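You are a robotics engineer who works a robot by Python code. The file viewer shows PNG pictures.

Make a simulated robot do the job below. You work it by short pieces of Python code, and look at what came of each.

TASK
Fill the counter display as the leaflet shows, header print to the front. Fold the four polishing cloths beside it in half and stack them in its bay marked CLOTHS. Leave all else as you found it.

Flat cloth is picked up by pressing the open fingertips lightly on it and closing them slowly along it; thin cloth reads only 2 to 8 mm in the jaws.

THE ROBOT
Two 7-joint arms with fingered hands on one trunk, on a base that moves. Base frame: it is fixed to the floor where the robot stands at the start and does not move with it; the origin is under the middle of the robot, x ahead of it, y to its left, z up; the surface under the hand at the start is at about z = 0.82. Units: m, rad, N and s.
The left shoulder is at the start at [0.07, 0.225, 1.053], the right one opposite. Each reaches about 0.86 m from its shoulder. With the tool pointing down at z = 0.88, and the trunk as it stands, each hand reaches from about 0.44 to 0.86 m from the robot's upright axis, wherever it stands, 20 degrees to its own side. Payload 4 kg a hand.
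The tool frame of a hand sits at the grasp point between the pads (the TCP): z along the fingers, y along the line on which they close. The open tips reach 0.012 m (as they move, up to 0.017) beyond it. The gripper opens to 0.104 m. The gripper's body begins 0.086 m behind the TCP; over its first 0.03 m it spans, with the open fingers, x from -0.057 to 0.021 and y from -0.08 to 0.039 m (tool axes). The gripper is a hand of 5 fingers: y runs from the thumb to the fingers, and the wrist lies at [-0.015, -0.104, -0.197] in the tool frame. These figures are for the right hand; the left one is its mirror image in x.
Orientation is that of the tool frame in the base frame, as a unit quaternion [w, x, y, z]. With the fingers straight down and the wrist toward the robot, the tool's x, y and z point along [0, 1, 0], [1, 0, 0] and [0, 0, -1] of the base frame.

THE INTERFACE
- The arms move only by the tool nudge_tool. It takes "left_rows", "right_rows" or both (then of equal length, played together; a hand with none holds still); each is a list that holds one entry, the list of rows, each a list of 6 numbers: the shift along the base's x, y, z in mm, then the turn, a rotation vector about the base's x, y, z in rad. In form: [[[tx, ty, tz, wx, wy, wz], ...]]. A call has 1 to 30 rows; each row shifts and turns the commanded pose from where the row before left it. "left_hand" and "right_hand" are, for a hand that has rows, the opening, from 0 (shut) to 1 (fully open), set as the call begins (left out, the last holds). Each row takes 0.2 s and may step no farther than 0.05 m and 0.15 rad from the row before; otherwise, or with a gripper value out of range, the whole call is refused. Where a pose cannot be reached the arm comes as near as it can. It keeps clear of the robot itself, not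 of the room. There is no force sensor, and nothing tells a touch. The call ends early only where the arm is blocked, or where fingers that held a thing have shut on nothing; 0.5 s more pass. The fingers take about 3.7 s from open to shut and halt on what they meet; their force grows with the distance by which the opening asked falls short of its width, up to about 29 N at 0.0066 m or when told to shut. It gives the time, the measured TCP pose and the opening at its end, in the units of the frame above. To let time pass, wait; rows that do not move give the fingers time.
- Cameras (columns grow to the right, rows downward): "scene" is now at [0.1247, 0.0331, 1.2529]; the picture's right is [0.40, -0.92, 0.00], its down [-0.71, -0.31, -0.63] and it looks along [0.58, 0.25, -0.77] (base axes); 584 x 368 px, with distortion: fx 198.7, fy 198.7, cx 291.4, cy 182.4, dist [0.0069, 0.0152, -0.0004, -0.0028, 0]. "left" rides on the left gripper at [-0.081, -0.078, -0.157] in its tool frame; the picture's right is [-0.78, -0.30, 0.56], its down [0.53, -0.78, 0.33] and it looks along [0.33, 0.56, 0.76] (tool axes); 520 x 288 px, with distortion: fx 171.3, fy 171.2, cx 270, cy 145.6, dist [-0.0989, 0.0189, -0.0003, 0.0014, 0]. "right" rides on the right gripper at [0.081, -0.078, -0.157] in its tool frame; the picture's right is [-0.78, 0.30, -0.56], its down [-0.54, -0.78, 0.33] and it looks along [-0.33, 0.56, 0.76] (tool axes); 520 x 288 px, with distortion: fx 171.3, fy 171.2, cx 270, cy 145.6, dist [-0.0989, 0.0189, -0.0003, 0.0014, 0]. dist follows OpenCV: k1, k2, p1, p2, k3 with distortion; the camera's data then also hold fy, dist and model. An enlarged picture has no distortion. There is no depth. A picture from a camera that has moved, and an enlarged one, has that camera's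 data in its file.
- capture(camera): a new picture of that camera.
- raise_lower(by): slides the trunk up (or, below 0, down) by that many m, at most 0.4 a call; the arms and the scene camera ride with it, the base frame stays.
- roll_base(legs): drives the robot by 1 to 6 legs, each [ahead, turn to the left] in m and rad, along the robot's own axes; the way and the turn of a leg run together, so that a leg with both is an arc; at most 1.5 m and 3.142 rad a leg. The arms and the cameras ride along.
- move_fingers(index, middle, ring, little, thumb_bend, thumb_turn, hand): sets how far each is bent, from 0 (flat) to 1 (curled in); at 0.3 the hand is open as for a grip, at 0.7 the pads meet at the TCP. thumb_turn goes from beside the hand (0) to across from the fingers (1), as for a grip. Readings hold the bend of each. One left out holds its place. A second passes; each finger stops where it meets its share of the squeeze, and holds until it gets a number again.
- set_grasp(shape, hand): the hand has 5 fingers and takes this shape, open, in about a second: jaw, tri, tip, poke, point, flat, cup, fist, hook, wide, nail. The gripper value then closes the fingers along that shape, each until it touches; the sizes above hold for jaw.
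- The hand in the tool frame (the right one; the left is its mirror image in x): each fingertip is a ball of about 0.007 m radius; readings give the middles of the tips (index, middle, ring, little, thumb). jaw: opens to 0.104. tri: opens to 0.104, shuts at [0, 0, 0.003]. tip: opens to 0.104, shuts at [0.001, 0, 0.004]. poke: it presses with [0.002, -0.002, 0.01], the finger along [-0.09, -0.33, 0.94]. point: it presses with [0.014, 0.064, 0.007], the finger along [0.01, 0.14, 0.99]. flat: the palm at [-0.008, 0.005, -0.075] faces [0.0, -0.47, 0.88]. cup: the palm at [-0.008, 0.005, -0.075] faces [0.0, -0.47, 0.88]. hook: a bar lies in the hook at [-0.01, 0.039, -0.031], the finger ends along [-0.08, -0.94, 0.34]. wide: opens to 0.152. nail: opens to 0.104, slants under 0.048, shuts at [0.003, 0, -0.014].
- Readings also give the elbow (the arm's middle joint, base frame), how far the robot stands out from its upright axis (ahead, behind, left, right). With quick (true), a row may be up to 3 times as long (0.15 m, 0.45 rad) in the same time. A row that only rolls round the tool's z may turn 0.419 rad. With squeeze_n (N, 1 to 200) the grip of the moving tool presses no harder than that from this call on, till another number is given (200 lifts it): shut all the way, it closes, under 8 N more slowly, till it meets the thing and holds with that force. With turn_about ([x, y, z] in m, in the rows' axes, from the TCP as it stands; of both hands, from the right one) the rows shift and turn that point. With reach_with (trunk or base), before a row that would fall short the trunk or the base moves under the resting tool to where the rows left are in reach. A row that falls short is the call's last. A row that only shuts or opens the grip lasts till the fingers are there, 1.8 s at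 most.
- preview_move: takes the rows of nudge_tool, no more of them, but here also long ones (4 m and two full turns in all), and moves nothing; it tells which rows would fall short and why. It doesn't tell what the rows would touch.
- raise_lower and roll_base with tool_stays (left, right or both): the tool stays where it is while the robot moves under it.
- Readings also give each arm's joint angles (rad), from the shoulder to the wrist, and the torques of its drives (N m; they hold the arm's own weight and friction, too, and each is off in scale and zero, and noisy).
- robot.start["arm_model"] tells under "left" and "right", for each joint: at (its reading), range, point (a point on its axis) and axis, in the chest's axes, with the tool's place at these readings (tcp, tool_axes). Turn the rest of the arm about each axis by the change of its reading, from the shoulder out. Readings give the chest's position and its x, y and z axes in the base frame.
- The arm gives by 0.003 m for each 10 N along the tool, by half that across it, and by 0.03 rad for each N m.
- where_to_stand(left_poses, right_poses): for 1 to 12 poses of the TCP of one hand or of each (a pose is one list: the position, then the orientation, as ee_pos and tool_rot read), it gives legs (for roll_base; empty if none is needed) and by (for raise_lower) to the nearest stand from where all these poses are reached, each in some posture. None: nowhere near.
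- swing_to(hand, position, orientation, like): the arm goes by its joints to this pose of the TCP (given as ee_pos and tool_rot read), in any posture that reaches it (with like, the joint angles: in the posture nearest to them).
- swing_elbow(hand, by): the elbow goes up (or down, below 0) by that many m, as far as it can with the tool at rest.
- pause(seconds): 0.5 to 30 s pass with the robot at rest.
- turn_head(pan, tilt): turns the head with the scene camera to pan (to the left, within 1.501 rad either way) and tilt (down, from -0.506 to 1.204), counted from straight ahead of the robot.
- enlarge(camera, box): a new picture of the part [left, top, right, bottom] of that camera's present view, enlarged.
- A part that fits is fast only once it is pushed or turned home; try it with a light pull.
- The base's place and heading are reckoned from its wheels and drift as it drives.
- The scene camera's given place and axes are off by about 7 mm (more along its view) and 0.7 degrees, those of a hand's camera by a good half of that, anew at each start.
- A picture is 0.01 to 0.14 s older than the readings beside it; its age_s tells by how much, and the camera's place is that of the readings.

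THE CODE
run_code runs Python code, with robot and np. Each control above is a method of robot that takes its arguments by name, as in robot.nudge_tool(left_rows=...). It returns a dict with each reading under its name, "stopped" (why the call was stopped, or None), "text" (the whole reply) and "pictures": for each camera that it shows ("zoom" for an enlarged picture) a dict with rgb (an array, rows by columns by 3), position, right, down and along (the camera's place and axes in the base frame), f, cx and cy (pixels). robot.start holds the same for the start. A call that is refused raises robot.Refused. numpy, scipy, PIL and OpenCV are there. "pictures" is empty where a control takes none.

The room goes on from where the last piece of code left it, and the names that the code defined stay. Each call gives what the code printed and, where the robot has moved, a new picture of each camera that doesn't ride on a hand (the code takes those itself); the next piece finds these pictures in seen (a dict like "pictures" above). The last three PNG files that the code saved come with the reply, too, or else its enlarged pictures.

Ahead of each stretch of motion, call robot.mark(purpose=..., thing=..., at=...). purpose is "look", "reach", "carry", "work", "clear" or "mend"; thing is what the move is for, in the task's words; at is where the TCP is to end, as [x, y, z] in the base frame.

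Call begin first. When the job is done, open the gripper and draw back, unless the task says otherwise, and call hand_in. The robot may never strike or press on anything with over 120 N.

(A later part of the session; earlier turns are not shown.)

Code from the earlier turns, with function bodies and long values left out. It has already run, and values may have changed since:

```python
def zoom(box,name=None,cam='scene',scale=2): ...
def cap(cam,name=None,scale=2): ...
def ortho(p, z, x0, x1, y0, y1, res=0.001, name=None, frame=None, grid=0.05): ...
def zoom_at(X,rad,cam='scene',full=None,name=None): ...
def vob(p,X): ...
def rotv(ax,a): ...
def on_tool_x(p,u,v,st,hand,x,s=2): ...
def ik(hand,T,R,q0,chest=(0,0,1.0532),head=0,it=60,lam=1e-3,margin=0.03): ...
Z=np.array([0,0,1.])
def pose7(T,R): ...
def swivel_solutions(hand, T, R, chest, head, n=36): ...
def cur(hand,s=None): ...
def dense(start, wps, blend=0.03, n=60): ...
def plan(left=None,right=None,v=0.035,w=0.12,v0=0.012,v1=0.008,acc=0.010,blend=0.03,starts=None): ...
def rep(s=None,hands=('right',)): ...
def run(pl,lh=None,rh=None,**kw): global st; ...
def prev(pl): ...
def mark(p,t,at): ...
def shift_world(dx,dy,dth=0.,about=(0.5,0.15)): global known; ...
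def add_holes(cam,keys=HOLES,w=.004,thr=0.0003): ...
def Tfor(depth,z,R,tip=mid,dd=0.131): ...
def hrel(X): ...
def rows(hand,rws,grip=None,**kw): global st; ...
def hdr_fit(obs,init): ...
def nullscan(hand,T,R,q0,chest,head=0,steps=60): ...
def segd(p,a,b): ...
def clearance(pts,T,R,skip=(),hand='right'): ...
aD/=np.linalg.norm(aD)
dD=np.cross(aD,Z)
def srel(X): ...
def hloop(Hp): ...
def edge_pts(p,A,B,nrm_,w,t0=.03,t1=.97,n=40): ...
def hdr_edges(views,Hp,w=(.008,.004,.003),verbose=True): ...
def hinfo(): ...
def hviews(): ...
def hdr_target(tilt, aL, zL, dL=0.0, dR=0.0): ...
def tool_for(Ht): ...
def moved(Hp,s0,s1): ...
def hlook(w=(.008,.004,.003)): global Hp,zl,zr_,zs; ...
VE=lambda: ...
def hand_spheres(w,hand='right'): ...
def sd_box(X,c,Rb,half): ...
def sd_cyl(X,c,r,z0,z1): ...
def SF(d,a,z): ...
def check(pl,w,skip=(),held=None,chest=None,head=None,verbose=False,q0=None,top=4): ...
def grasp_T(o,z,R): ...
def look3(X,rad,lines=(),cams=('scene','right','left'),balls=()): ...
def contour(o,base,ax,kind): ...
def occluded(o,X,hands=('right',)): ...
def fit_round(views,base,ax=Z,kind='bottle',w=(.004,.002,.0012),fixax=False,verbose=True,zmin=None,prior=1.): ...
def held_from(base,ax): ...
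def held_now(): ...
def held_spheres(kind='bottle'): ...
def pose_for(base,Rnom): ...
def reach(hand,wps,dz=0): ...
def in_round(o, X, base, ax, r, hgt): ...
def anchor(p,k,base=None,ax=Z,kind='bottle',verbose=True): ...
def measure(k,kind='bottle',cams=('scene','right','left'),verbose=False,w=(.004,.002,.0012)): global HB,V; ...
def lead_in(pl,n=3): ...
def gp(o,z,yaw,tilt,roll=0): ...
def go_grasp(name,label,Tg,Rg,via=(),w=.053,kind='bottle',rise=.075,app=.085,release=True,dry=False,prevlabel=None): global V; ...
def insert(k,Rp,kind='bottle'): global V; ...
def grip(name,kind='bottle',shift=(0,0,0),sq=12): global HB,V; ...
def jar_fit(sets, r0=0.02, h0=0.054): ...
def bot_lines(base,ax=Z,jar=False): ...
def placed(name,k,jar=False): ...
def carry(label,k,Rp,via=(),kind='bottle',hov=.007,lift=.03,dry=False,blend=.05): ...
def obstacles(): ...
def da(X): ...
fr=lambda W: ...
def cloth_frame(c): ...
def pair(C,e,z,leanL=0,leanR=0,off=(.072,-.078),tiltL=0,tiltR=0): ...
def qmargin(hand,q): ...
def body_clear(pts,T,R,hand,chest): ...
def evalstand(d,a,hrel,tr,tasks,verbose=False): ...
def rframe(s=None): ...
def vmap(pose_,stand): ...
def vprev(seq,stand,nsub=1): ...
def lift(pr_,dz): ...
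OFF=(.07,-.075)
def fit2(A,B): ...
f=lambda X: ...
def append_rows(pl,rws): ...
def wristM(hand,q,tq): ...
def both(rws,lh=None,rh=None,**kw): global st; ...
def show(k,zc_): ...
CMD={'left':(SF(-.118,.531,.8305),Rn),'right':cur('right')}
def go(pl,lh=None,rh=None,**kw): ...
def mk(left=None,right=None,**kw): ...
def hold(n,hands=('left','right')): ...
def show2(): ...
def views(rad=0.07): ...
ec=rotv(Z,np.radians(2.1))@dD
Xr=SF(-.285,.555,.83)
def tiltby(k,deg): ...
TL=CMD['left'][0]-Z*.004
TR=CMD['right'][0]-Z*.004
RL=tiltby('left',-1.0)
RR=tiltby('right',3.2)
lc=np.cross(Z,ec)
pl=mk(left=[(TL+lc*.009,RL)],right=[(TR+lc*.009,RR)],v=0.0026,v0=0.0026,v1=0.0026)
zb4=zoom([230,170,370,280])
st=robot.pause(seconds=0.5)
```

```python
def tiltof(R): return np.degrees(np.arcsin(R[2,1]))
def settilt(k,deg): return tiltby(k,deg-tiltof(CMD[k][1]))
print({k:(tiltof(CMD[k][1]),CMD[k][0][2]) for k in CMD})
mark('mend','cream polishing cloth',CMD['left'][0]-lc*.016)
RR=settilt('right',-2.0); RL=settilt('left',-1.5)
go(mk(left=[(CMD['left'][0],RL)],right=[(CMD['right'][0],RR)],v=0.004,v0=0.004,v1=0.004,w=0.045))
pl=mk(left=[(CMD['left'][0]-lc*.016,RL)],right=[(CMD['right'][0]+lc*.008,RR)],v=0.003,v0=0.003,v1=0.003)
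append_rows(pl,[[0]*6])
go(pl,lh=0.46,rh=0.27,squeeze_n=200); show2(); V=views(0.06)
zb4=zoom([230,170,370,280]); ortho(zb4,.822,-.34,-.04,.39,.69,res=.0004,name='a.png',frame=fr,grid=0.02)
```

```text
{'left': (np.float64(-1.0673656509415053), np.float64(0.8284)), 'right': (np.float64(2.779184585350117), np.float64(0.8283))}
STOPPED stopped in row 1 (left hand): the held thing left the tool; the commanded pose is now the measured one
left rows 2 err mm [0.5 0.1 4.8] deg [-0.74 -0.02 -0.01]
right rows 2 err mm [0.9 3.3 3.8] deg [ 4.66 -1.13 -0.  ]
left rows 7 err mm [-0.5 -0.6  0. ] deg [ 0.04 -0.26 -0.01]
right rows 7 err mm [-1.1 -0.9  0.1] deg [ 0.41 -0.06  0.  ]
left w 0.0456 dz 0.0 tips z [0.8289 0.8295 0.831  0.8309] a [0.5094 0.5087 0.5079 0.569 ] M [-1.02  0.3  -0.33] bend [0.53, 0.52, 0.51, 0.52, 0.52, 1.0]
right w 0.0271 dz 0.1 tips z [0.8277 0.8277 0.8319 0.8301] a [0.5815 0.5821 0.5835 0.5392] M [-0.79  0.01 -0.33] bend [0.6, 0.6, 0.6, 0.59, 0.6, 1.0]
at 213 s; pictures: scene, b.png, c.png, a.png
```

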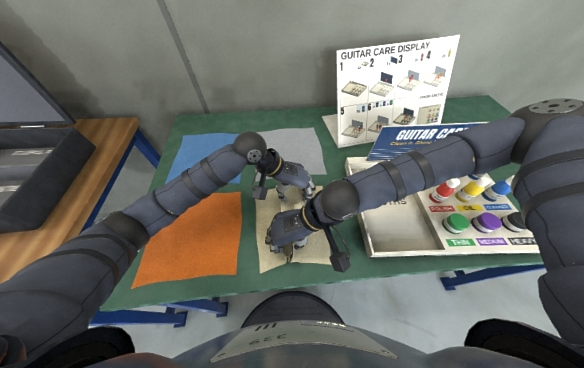

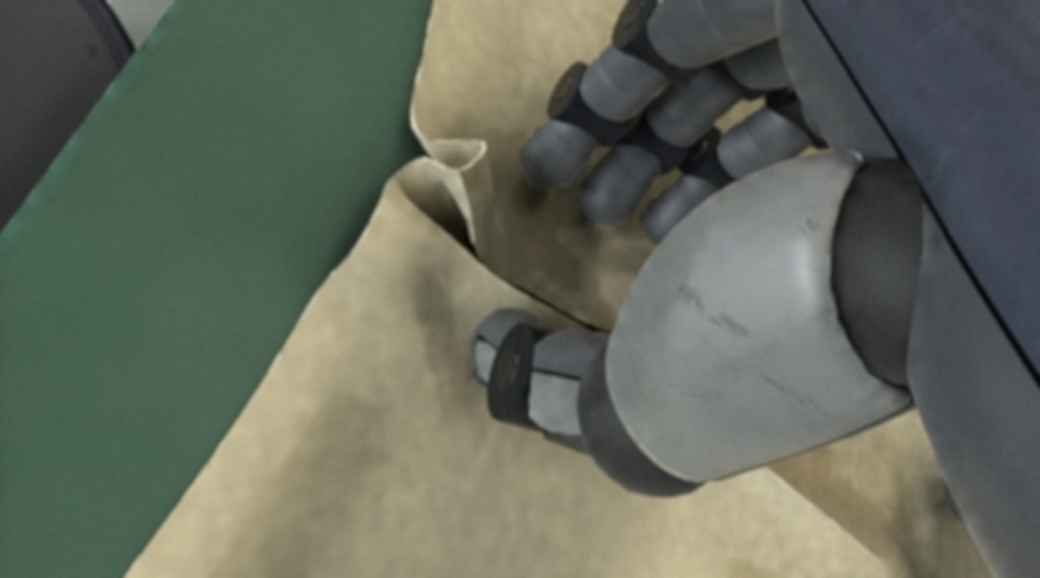

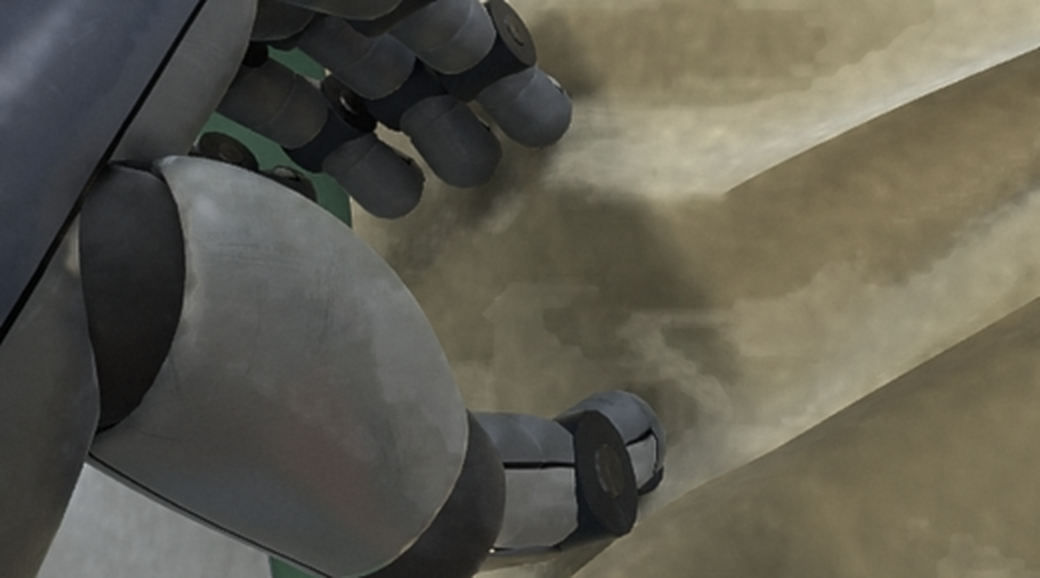

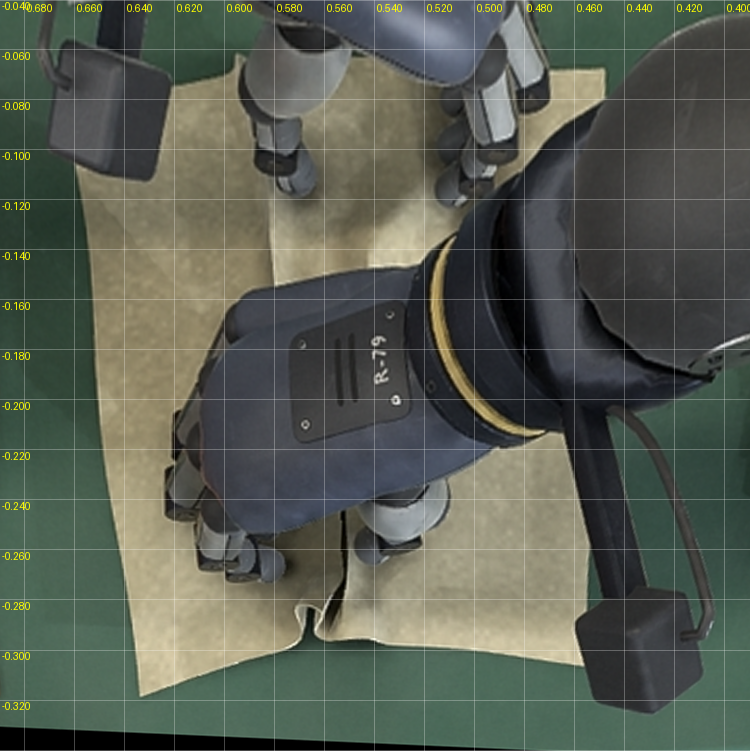

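```python
def atz(T,z): return np.r_[T[:2],z]
RL=settilt('left',-2.0); RR=settilt('right',0.4)
mark('mend','cream polishing cloth',atz(CMD['left'][0],.8325)-lc*.029)
go(mk(left=[(atz(CMD['left'][0],.8285),RL)],right=[(atz(CMD['right'][0],.8262),RR)],v=0.004,v0=0.004,v1=0.004,w=0.03)); show2()
if not st['stopped']:
    pl=mk(left=[(CMD['left'][0]-lc*.029,RL)],right=[(CMD['right'][0]-lc*.002,RR)],v=0.003,v0=0.003,v1=0.003)
    append_rows(pl,[[0]*6])
    go(pl,rh=0.81); show2()
V=views(0.08)
zb4=zoom([230,170,370,280]); ortho(zb4,.822,-.34,-.04,.39,.69,res=.0004,name='a.png',frame=fr,grid=0.02)
```

```text
left rows 2 err mm [-1.  -1.   3.7] deg [-0.41  0.12 -0.12]
right rows 2 err mm [-0.8 -0.7  5.8] deg [-0.27 -0.19 -0.  ]
left w 0.0475 dz 3.7 tips z [0.8288 0.8287 0.8299 0.8301] a [0.5073 0.5081 0.5073 0.5699] M [-0.38  0.38 -0.35] bend [0.53, 0.52, 0.51, 0.52, 0.52, 1.0]
right w 0.0276 dz 5.8 tips z [0.8279 0.8285 0.8325 0.8292] a [0.5837 0.5833 0.5838 0.5396] M [-0.1  -0.17 -0.31] bend [0.59, 0.59, 0.6, 0.59, 0.59, 1.0]
left rows 11 err mm [0.9 1.7 4.4] deg [-0.5   0.25 -0.12]
right rows 11 err mm [0.1 4.8 5.4] deg [ 0.72 -0.56 -0.  ]
left w 0.047 dz 4.4 tips z [0.828  0.8277 0.8307 0.8307] a [0.4808 0.4806 0.4814 0.544 ] M [-1.22  0.61 -0.55] bend [0.52, 0.51, 0.51, 0.52, 0.52, 1.0]
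right w 0.0365 dz 5.4 tips z [0.8269 0.828  0.833  0.8291] a [0.5951 0.5949 0.5889 0.5488] M [ 1.87  0.13 -0.73] bend [0.52, 0.53, 0.59, 0.59, 0.6, 1.0]
at 217 s; pictures: scene, b.png, c.png, a.png
```

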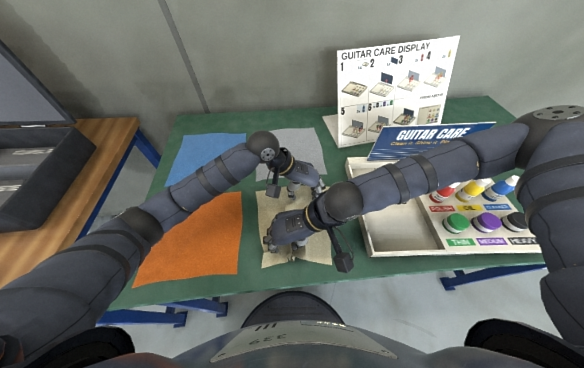

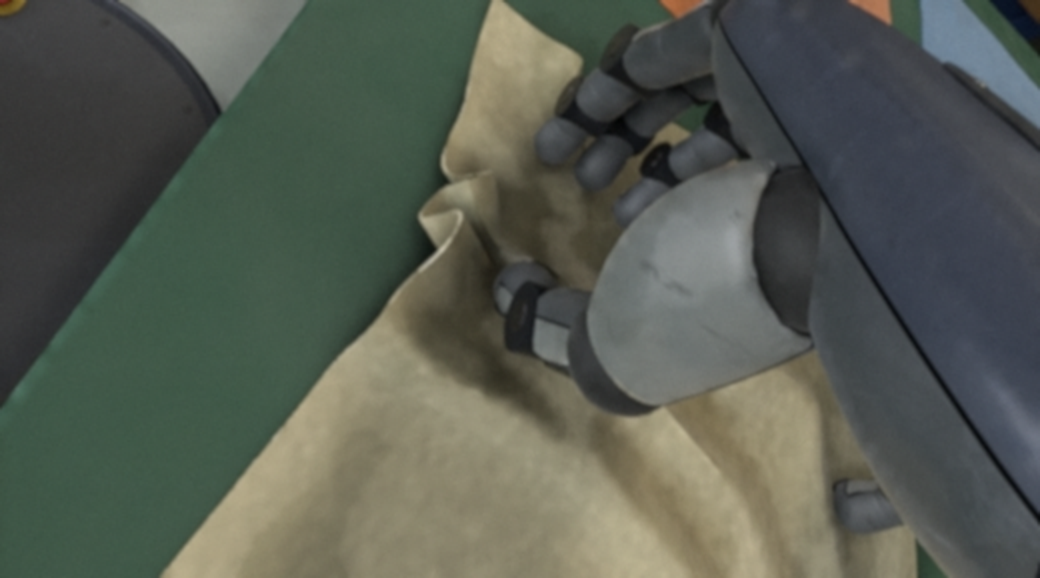

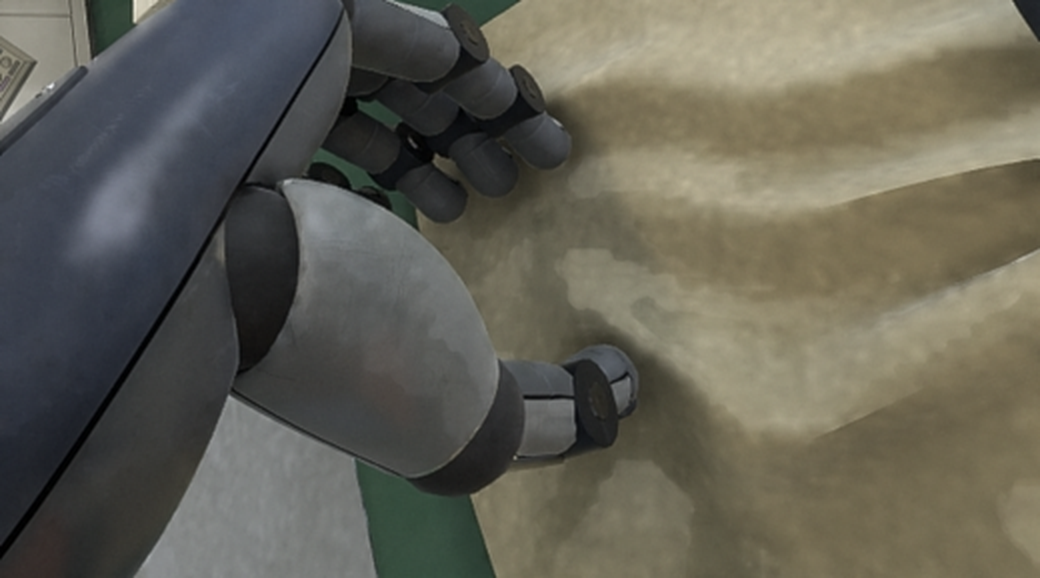

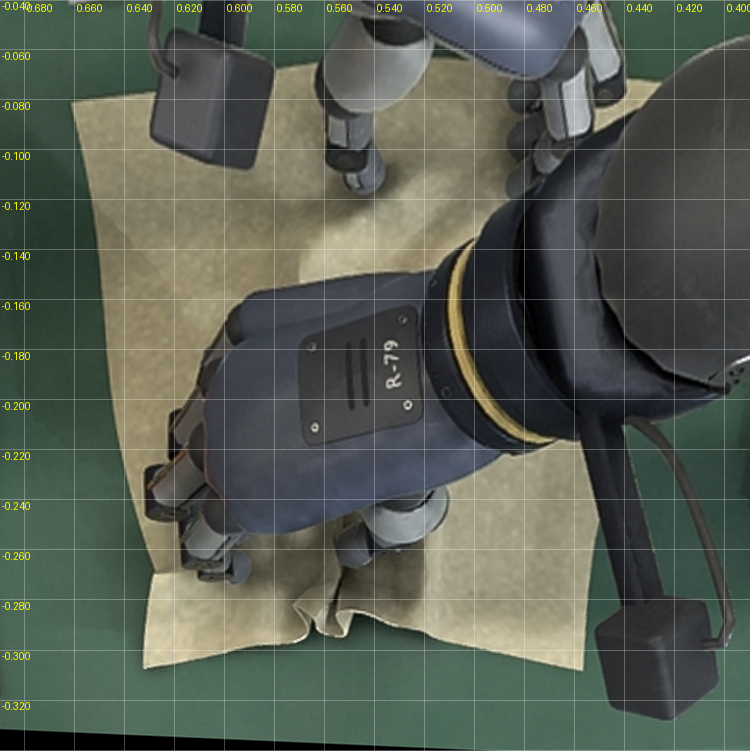

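```python
pl=hold(1,('right',)); append_rows(pl,[[0,0,1.2,0,0,0]]*3+[[0]*6]*8)
go(pl); show2(); V=views(0.08)
zb4=zoom([230,170,370,280]); ortho(zb4,.822,-.34,-.04,.39,.69,res=.0004,name='a.png',frame=fr,grid=0.02)
```

```text
right rows 12 err mm [-0.9  2.   2.2] deg [ 0.3  -0.27 -0.  ]
left w 0.0499 dz 4.1 tips z [0.8275 0.8283 0.8306 0.8303] a [0.4722 0.4778 0.4774 0.54  ] M [ 0.72  0.19 -0.14] bend [0.48, 0.52, 0.51, 0.52, 0.52, 1.0]
right w 0.037 dz 2.2 tips z [0.8272 0.8281 0.8331 0.8298] a [0.5895 0.5919 0.5859 0.5406] M [ 0.66 -0.06 -0.49] bend [0.53, 0.53, 0.59, 0.59, 0.57, 1.0]
at 220 s; pictures: scene, b.png, c.png, a.png
```

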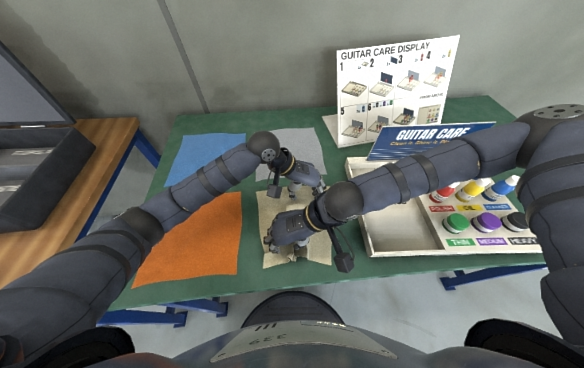

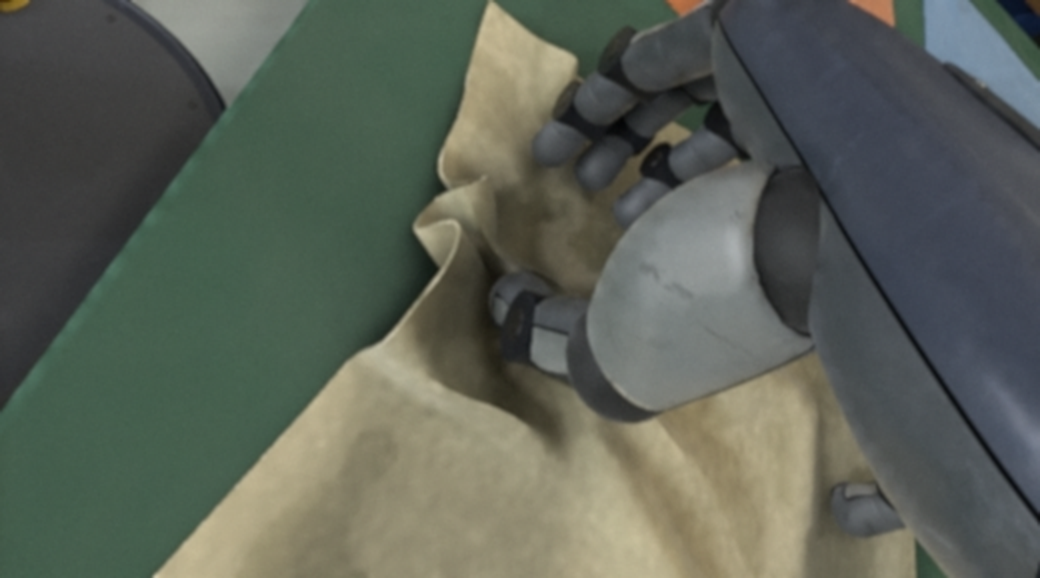

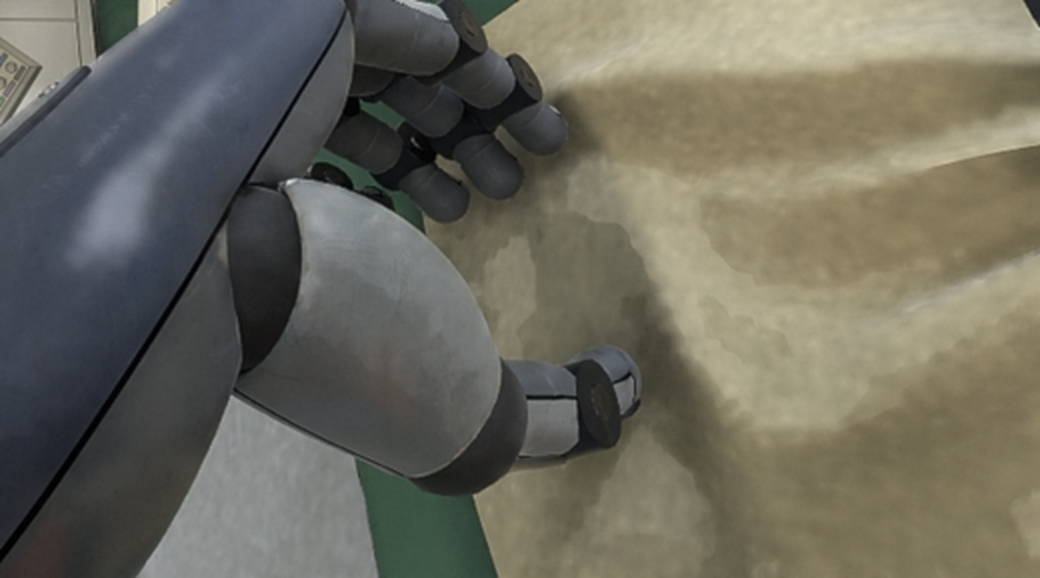

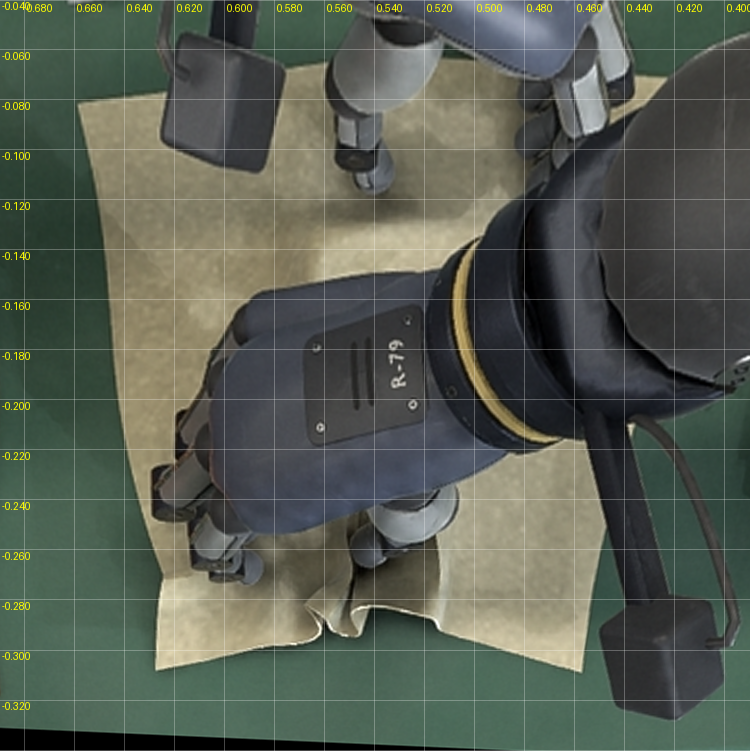

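```python
mark('mend','cream polishing cloth',atz(CMD['right'][0],.868))
RL=settilt('left',0.4); RR=settilt('right',0.4)
pl=mk(left=[(atz(CMD['left'][0],.868),RL)],right=[(atz(CMD['right'][0],.868),RR)],v=0.015,v0=0.008,v1=0.008)
append_rows(pl,[[0]*6]*2)
go(pl,rh=0.46); show2(); V=views(0.12)
zb4=zoom([230,170,370,280]); ortho(zb4,.822,-.34,-.04,.39,.69,res=.0004,name='a.png',frame=fr,grid=0.02)
R1=cap('right');L1=cap('left')
ortho(R1,.822,-.34,-.04,.39,.69,res=.0004,name='b.png',frame=fr,grid=0.02);ortho(L1,.822,-.34,-.04,.39,.69,res=.0004,name='c.png',frame=fr,grid=0.02)
```

```text
left rows 5 err mm [-0.1 -0.4 -1.3] deg [0.37 0.11 0.12]
right rows 5 err mm [-0.8 -0.6 -0.9] deg [-0.03 -0.11 -0.  ]
left w 0.048 dz -1.3 tips z [0.8628 0.8631 0.8653 0.8637] a [0.4789 0.4795 0.4791 0.5417] M [-1.13  0.02 -0.24] bend [0.52, 0.51, 0.51, 0.52, 0.52, 1.0]
right w 0.0466 dz -0.9 tips z [0.8636 0.8635 0.867  0.8642] a [0.5903 0.5917 0.5925 0.5283] M [-0.97 -0.09 -0.29] bend [0.52, 0.52, 0.52, 0.52, 0.53, 1.0]
at 221 s; pictures: scene, a.png, b.png, c.png
```

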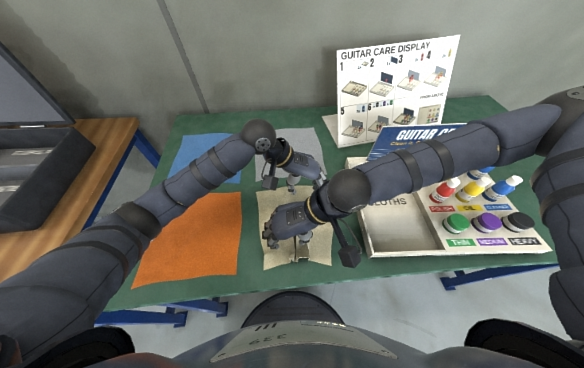

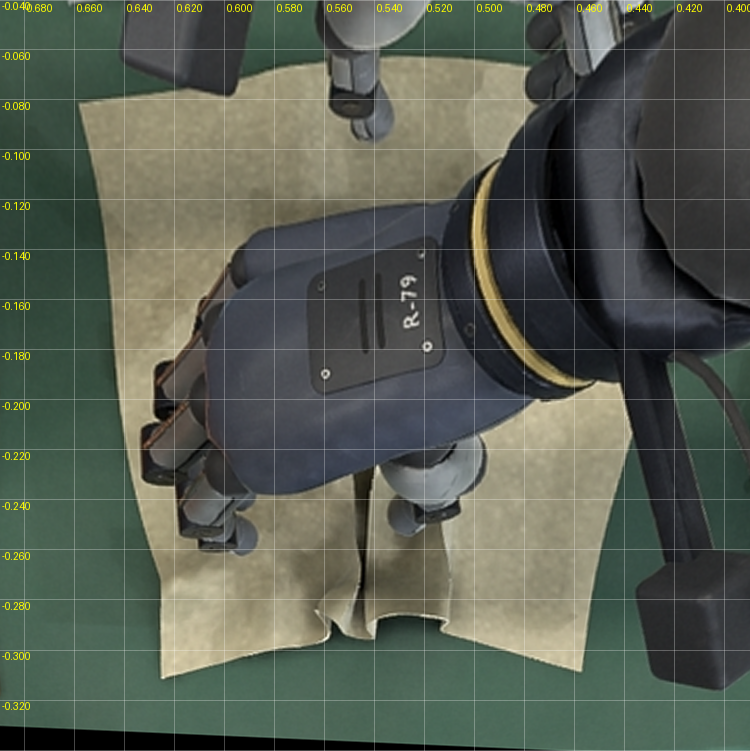

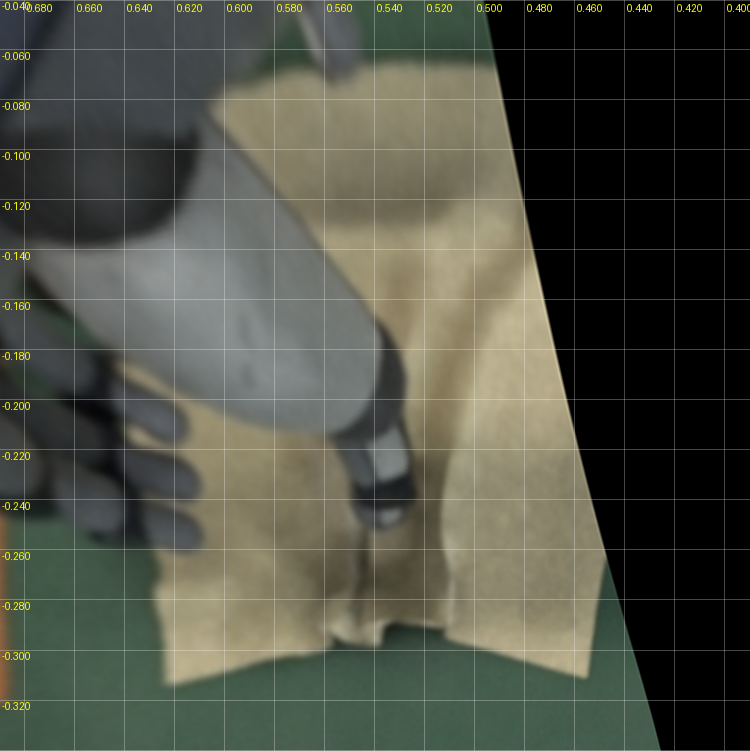

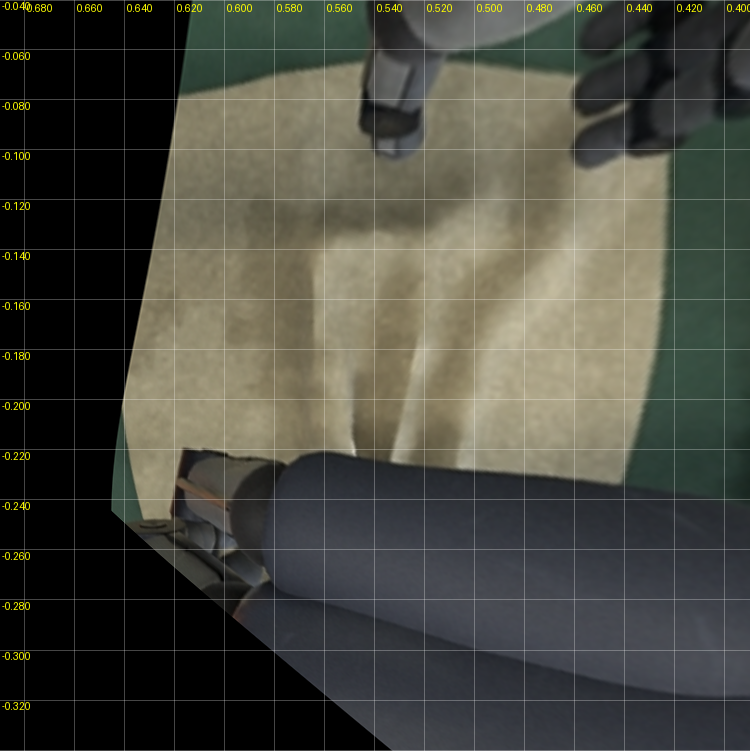

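```python
pL=pair(SF(-.182,.540,.822),dD,0.8274,off=OFF,tiltL=0.5)[0]
mark('reach','cream polishing cloth',pL[0])
pl=mk(left=[(pL[0]+Z*.022,pL[1]),(pL[0]+Z*.006,pL[1])],v=0.014,v0=0.008,v1=0.004,acc=0.004,blend=0.01)
append_rows(pl,[[0,0,-3,0,0,0]]*2)
go(pl); show2()
mark('work','cream polishing cloth',pL[0])
for i in range(3):
    pl=hold(0,('left',)); append_rows(pl,[[0,0,-0.05,0,0,0]])
    go(pl,lh=0 if i==0 else None,squeeze_n=200); print(st['time_s']); show2()
    if st['stopped'] or st['left_grip_width']<0.009: break
V=views(0.07)
zb4=zoom([230,170,370,280]); ortho(zb4,.822,-.34,-.04,.39,.69,res=.0004,name='a.png',frame=fr,grid=0.02)
```

```text
left rows 7 err mm [ 0.3 -1.1  4.3] deg [ 0.23 -0.24 -0.23]
left w 0.0482 dz 4.3 tips z [0.8279 0.8281 0.8303 0.8286] a [0.5085 0.5084 0.5074 0.5711] M [-0.15  0.41 -0.36] bend [0.52, 0.52, 0.51, 0.52, 0.51, 1.0]
right w 0.0466 dz -1.0 tips z [0.8635 0.8634 0.867  0.8641] a [0.5903 0.5917 0.5925 0.5282] M [-0.98 -0.12 -0.25] bend [0.52, 0.52, 0.52, 0.52, 0.53, 1.0]
left rows 1 err mm [-0.6 -2.5  2.4] deg [-0.07  0.04 -0.12]
224.5
left w 0.0178 dz 2.4 tips z [0.8277 0.8304 0.8284 0.8357] a [0.5266 0.5288 0.5239 0.5333] M [ 0.73 -0.1  -0.03] bend [0.7, 0.7, 0.65, 0.65, 0.79, 1.0]
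right w 0.0466 dz -1.0 tips z [0.8635 0.8634 0.867  0.8641] a [0.5902 0.5916 0.5924 0.5282] M [-0.98 -0.13 -0.22] bend [0.52, 0.52, 0.52, 0.52, 0.53, 1.0]
left rows 1 err mm [ 1.9 -3.1  4. ] deg [-0.09 -0.07 -0.01]
225.3
left w 0.005 dz 4.0 tips z [0.828  0.8309 0.83   0.836 ] a [0.5309 0.5357 0.533  0.5328] M [ 1.04 -0.55  0.34] bend [0.7, 0.72, 0.71, 0.71, 0.7, 1.0]
right w 0.0466 dz -1.5 tips z [0.863  0.8629 0.8664 0.8636] a [0.59   0.5914 0.5922 0.528 ] M [-0.9   0.13 -0.49] bend [0.52, 0.52, 0.52, 0.52, 0.53, 1.0]
at 225 s; pictures: scene, b.png, c.png, a.png
```

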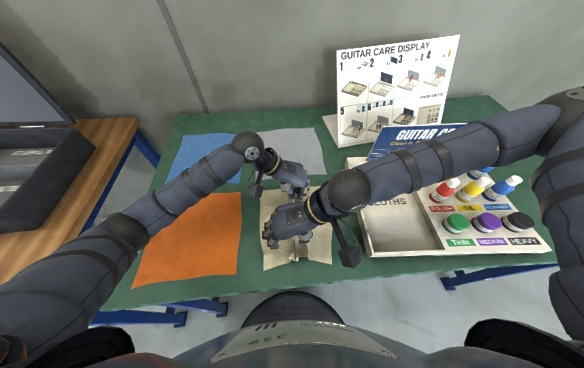

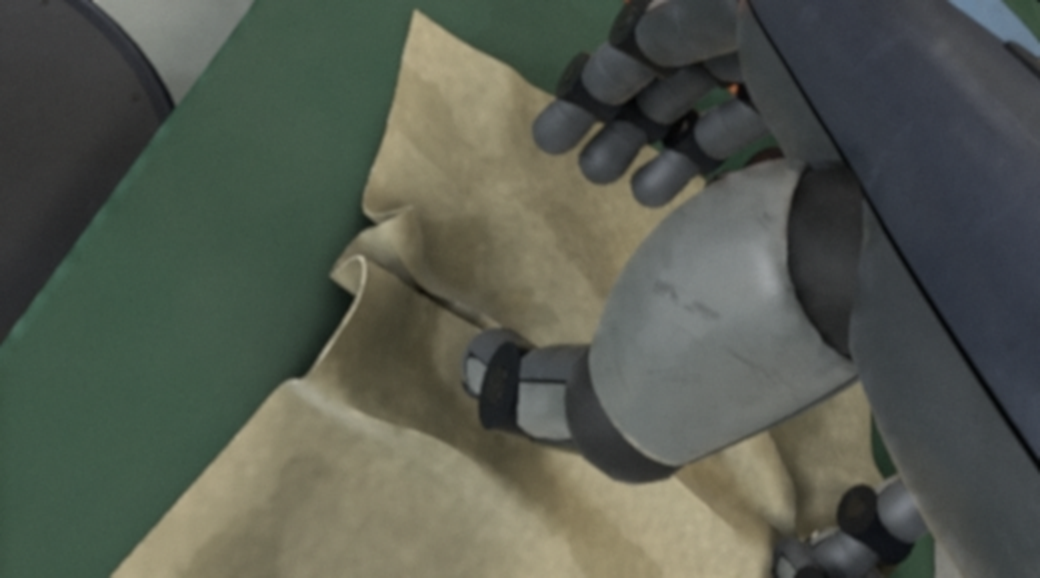

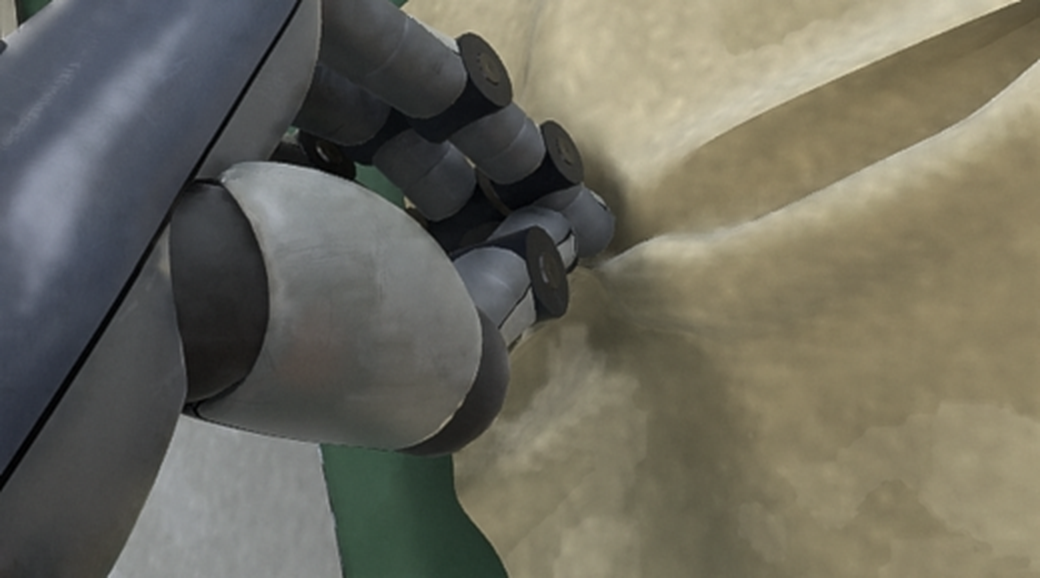

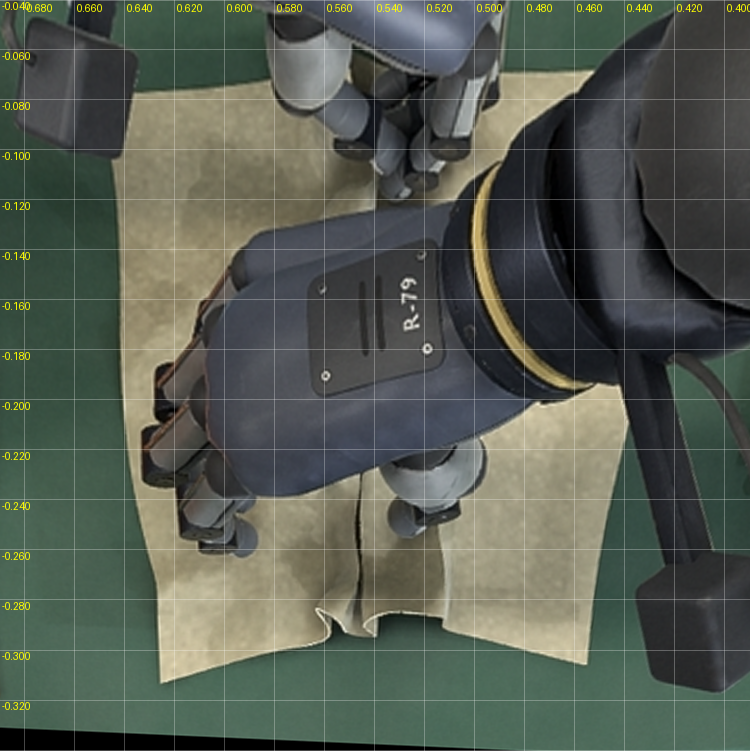

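```python
def tip_pose(hand,d,a,side,w,tilt,depth=0.004,e=None):
    # TCP pose that puts the thumb or the middle finger at (d,a), commanded `depth` under contact
    e=dD if e is None else e
    R=pair(SF(0,0,0),e,0,tiltL=tilt,tiltR=tilt)[0 if hand=='left' else 1][1]
    y=w/2+.0075; t=np.array([0,-y,.0027]) if side=='thumb' else np.array([0,y,.0041]); zc=.8287 if side=='thumb' else .8281
    return SF(d,a,zc-depth)-R@t,R
A=tip_pose('right',-.268,.492,'thumb',.095,3.5)
mark('mend','cream polishing cloth',A[0]-aD*.036)
pl=mk(right=[(A[0]+Z*.03,A[1]),(A[0]+Z*.006,A[1])],v=0.006,v0=0.006,v1=0.004,acc=0.004,blend=0.01); append_rows(pl,[[0,0,-3,0,0,0]]*2)
go(pl,rh=0.095/.104); show2()
if st['stopped']: print('stopped, no stroke')
else:
    pl=mk(left=[(CMD['left'][0]-aD*.022,settilt('left',-1.0))],right=[(A[0]-aD*.036,A[1])],v=0.004,v0=0.003,v1=0.003)
    go(pl); show2()
zb4=zoom([230,170,370,280]); ortho(zb4,.822,-.34,-.04,.39,.69,res=.0004,name='a.png',frame=fr,grid=0.02)
R1=cap('right');L1=cap('left')
ortho(R1,.822,-.34,-.04,.39,.69,res=.0004,name='b.png',frame=fr,grid=0.02);ortho(L1,.822,-.34,-.04,.39,.69,res=.0004,name='c.png',frame=fr,grid=0.02)
```

```text
right rows 9 err mm [-0.9 -0.1  1.7] deg [-0.41 -0.28 -0.02]
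left w 0.0 dz 4.6 tips z [0.8266 0.8295 0.831  0.833 ] a [0.5331 0.5381 0.5386 0.5337] M [ 0.76 -1.06  0.61] bend [0.67, 0.72, 0.72, 0.72, 0.76, 1.0]
right w 0.0936 dz 1.7 tips z [0.8313 0.8313 0.8351 0.8273] a [0.6011 0.6004 0.6012 0.4899] M [-0.57 -0.19 -0.26] bend [0.33, 0.34, 0.34, 0.37, 0.34, 0.98]
left rows 10 err mm [1.8 2.1 4.2] deg [ 0.15 -0.09 -0.01]
right rows 10 err mm [-1.   2.2  1.8] deg [-0.35  0.06  0.11]
left w 0.0 dz 4.2 tips z [0.8276 0.8297 0.8304 0.8324] a [0.5191 0.522  0.5208 0.5178] M [-1.47  0.42 -0.46] bend [0.7, 0.72, 0.72, 0.72, 0.76, 1.0]
right w 0.0934 dz 1.8 tips z [0.8314 0.8313 0.8349 0.8274] a [0.5673 0.5666 0.5674 0.4569] M [-0.11  0.17 -0.55] bend [0.33, 0.34, 0.34, 0.36, 0.35, 0.98]
at 231 s; pictures: scene, a.png, b.png, c.png
```

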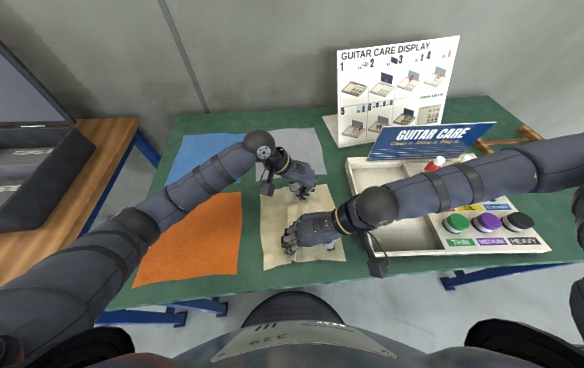

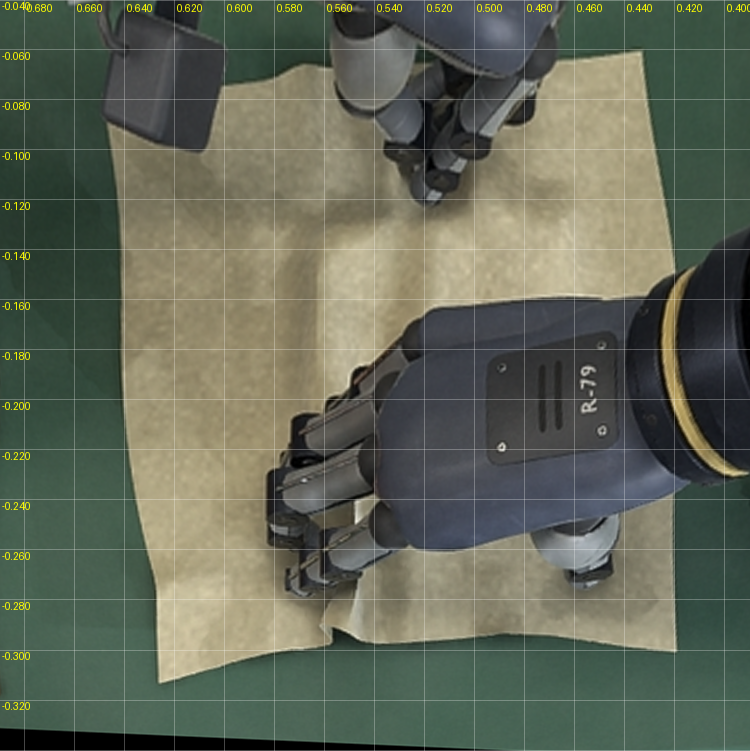

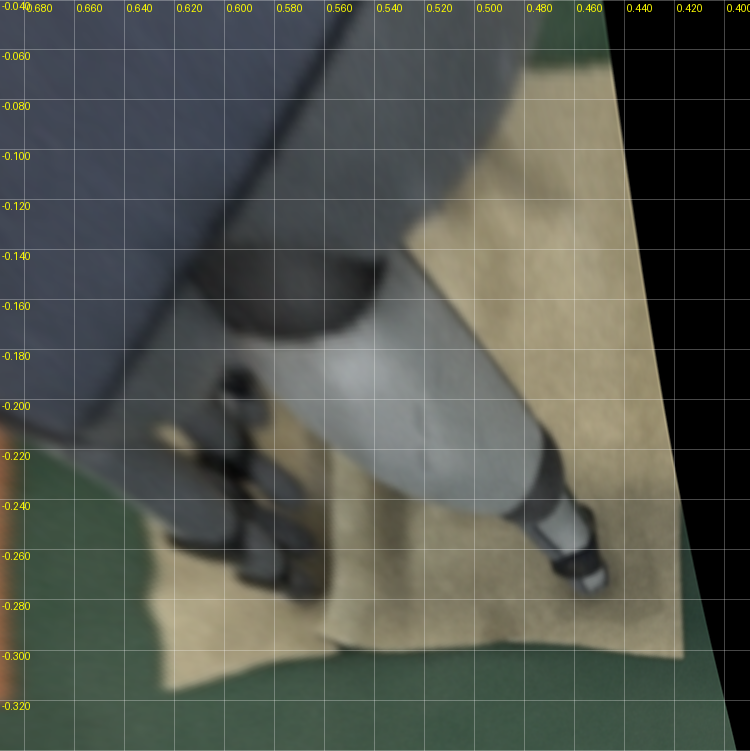

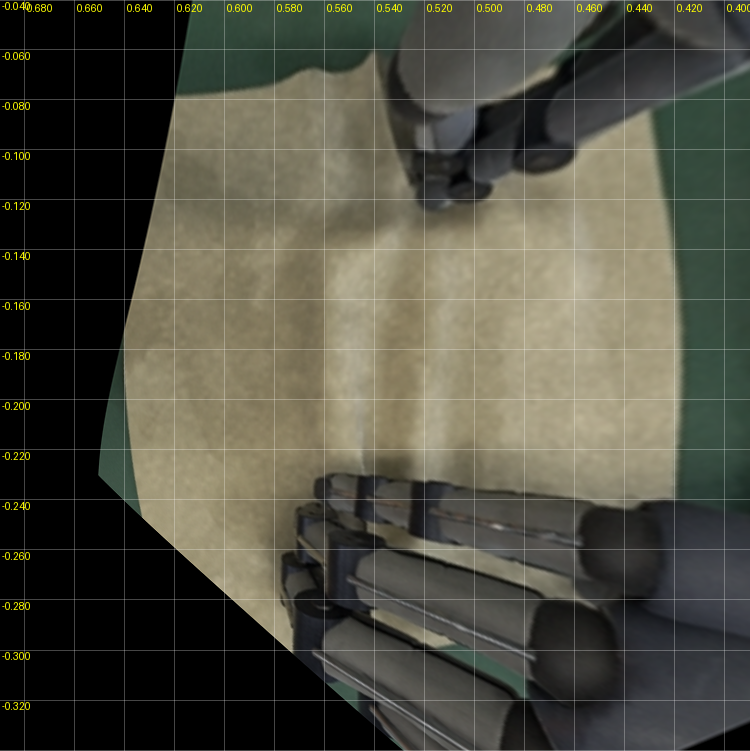

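```python
def tip_pose(hand,d,a,side,w,tilt,depth=0.0025,e=None):
    e=dD if e is None else e
    R=pair(SF(0,0,0),e,0,tiltL=tilt,tiltR=tilt)[0 if hand=='left' else 1][1]
    y=w/2+.0075; t=np.array([0,-y,.0027]) if side=='thumb' else np.array([0,y,.0041]); zc=.8278 if side=='thumb' else .8279
    return SF(d,a,zc-depth)-R@t,R
A=tip_pose('left',-.108,.580,'thumb',.048,4.0); B=tip_pose('right',-.268,.573,'fingers',.095,-2.5)
mark('mend','cream polishing cloth',B[0]+aD*.031)
TL=CMD['left'][0]
pl=mk(left=[(atz(TL,.858),settilt('left',1))],right=[(atz(CMD['right'][0],.838),settilt('right',1))],v=0.015,v0=0.012,v1=0.01)
go(pl)
pl=mk(left=[(atz(A[0],.858),A[1]),(A[0]+Z*.005,A[1])],right=[(atz(B[0],.838),B[1]),(B[0]+Z*.005,B[1])],v=0.007,v0=0.006,v1=0.004,acc=0.004,blend=0.012); append_rows(pl,[[0,0,-2.5,0,0,0]]*2)
go(pl,lh=0.46); show2()
if not st['stopped']:
    pl=mk(left=[(A[0]+aD*.021,A[1])],right=[(B[0]+aD*.031,B[1])],v=0.005,v0=0.003,v1=0.003)
    go(pl); show2()
zb4=zoom([230,170,370,280]); ortho(zb4,.822,-.34,-.04,.39,.69,res=.0004,name='a.png',frame=fr,grid=0.02)
R1=cap('right');L1=cap('left')
ortho(R1,.822,-.34,-.04,.39,.69,res=.0004,name='b.png',frame=fr,grid=0.02);ortho(L1,.822,-.34,-.04,.39,.69,res=.0004,name='c.png',frame=fr,grid=0.02)
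```

```text
left rows 3 err mm [ 0.3 -1.  -0.8] deg [ 0.32  0.13 -0.12]
right rows 3 err mm [-0.7 -0.9 -1.1] deg [0.05 0.04 0.11]
left rows 10 err mm [ 0.1 -1.6  3.5] deg [ 0.24 -0.25 -0.11]
right rows 10 err mm [-1.3  0.1  1.3] deg [ 0.54 -0.62  0.  ]
left w 0.0485 dz 3.5 tips z [0.8316 0.8326 0.8363 0.8288] a [0.5164 0.516  0.5149 0.5796] M [-0.26  0.17 -0.22] bend [0.52, 0.52, 0.51, 0.52, 0.5, 1.0]
right w 0.095 dz 1.3 tips z [0.8273 0.8291 0.831  0.8318] a [0.5724 0.5714 0.5728 0.4622] M [-0.47 -0.05 -0.34] bend [0.33, 0.34, 0.34, 0.35, 0.32, 0.98]
left rows 7 err mm [-1.4 -5.1  3.8] deg [-0.08 -0.08 -0.25]
right rows 7 err mm [-1.6 -1.9  1. ] deg [ 0.65 -0.65 -0.11]
left w 0.048 dz 3.8 tips z [0.8321 0.8331 0.8367 0.8289] a [0.5336 0.5332 0.5321 0.5944] M [1.43 0.01 0.02] bend [0.52, 0.52, 0.51, 0.52, 0.52, 1.0]
right w 0.0972 dz 1.0 tips z [0.8271 0.8297 0.8308 0.8314] a [0.6014 0.6074 0.6017 0.4912] M [-0.72  0.12 -0.37] bend [0.33, 0.29, 0.34, 0.35, 0.33, 0.98]
at 237 s; pictures: scene, a.png, b.png, c.png
```

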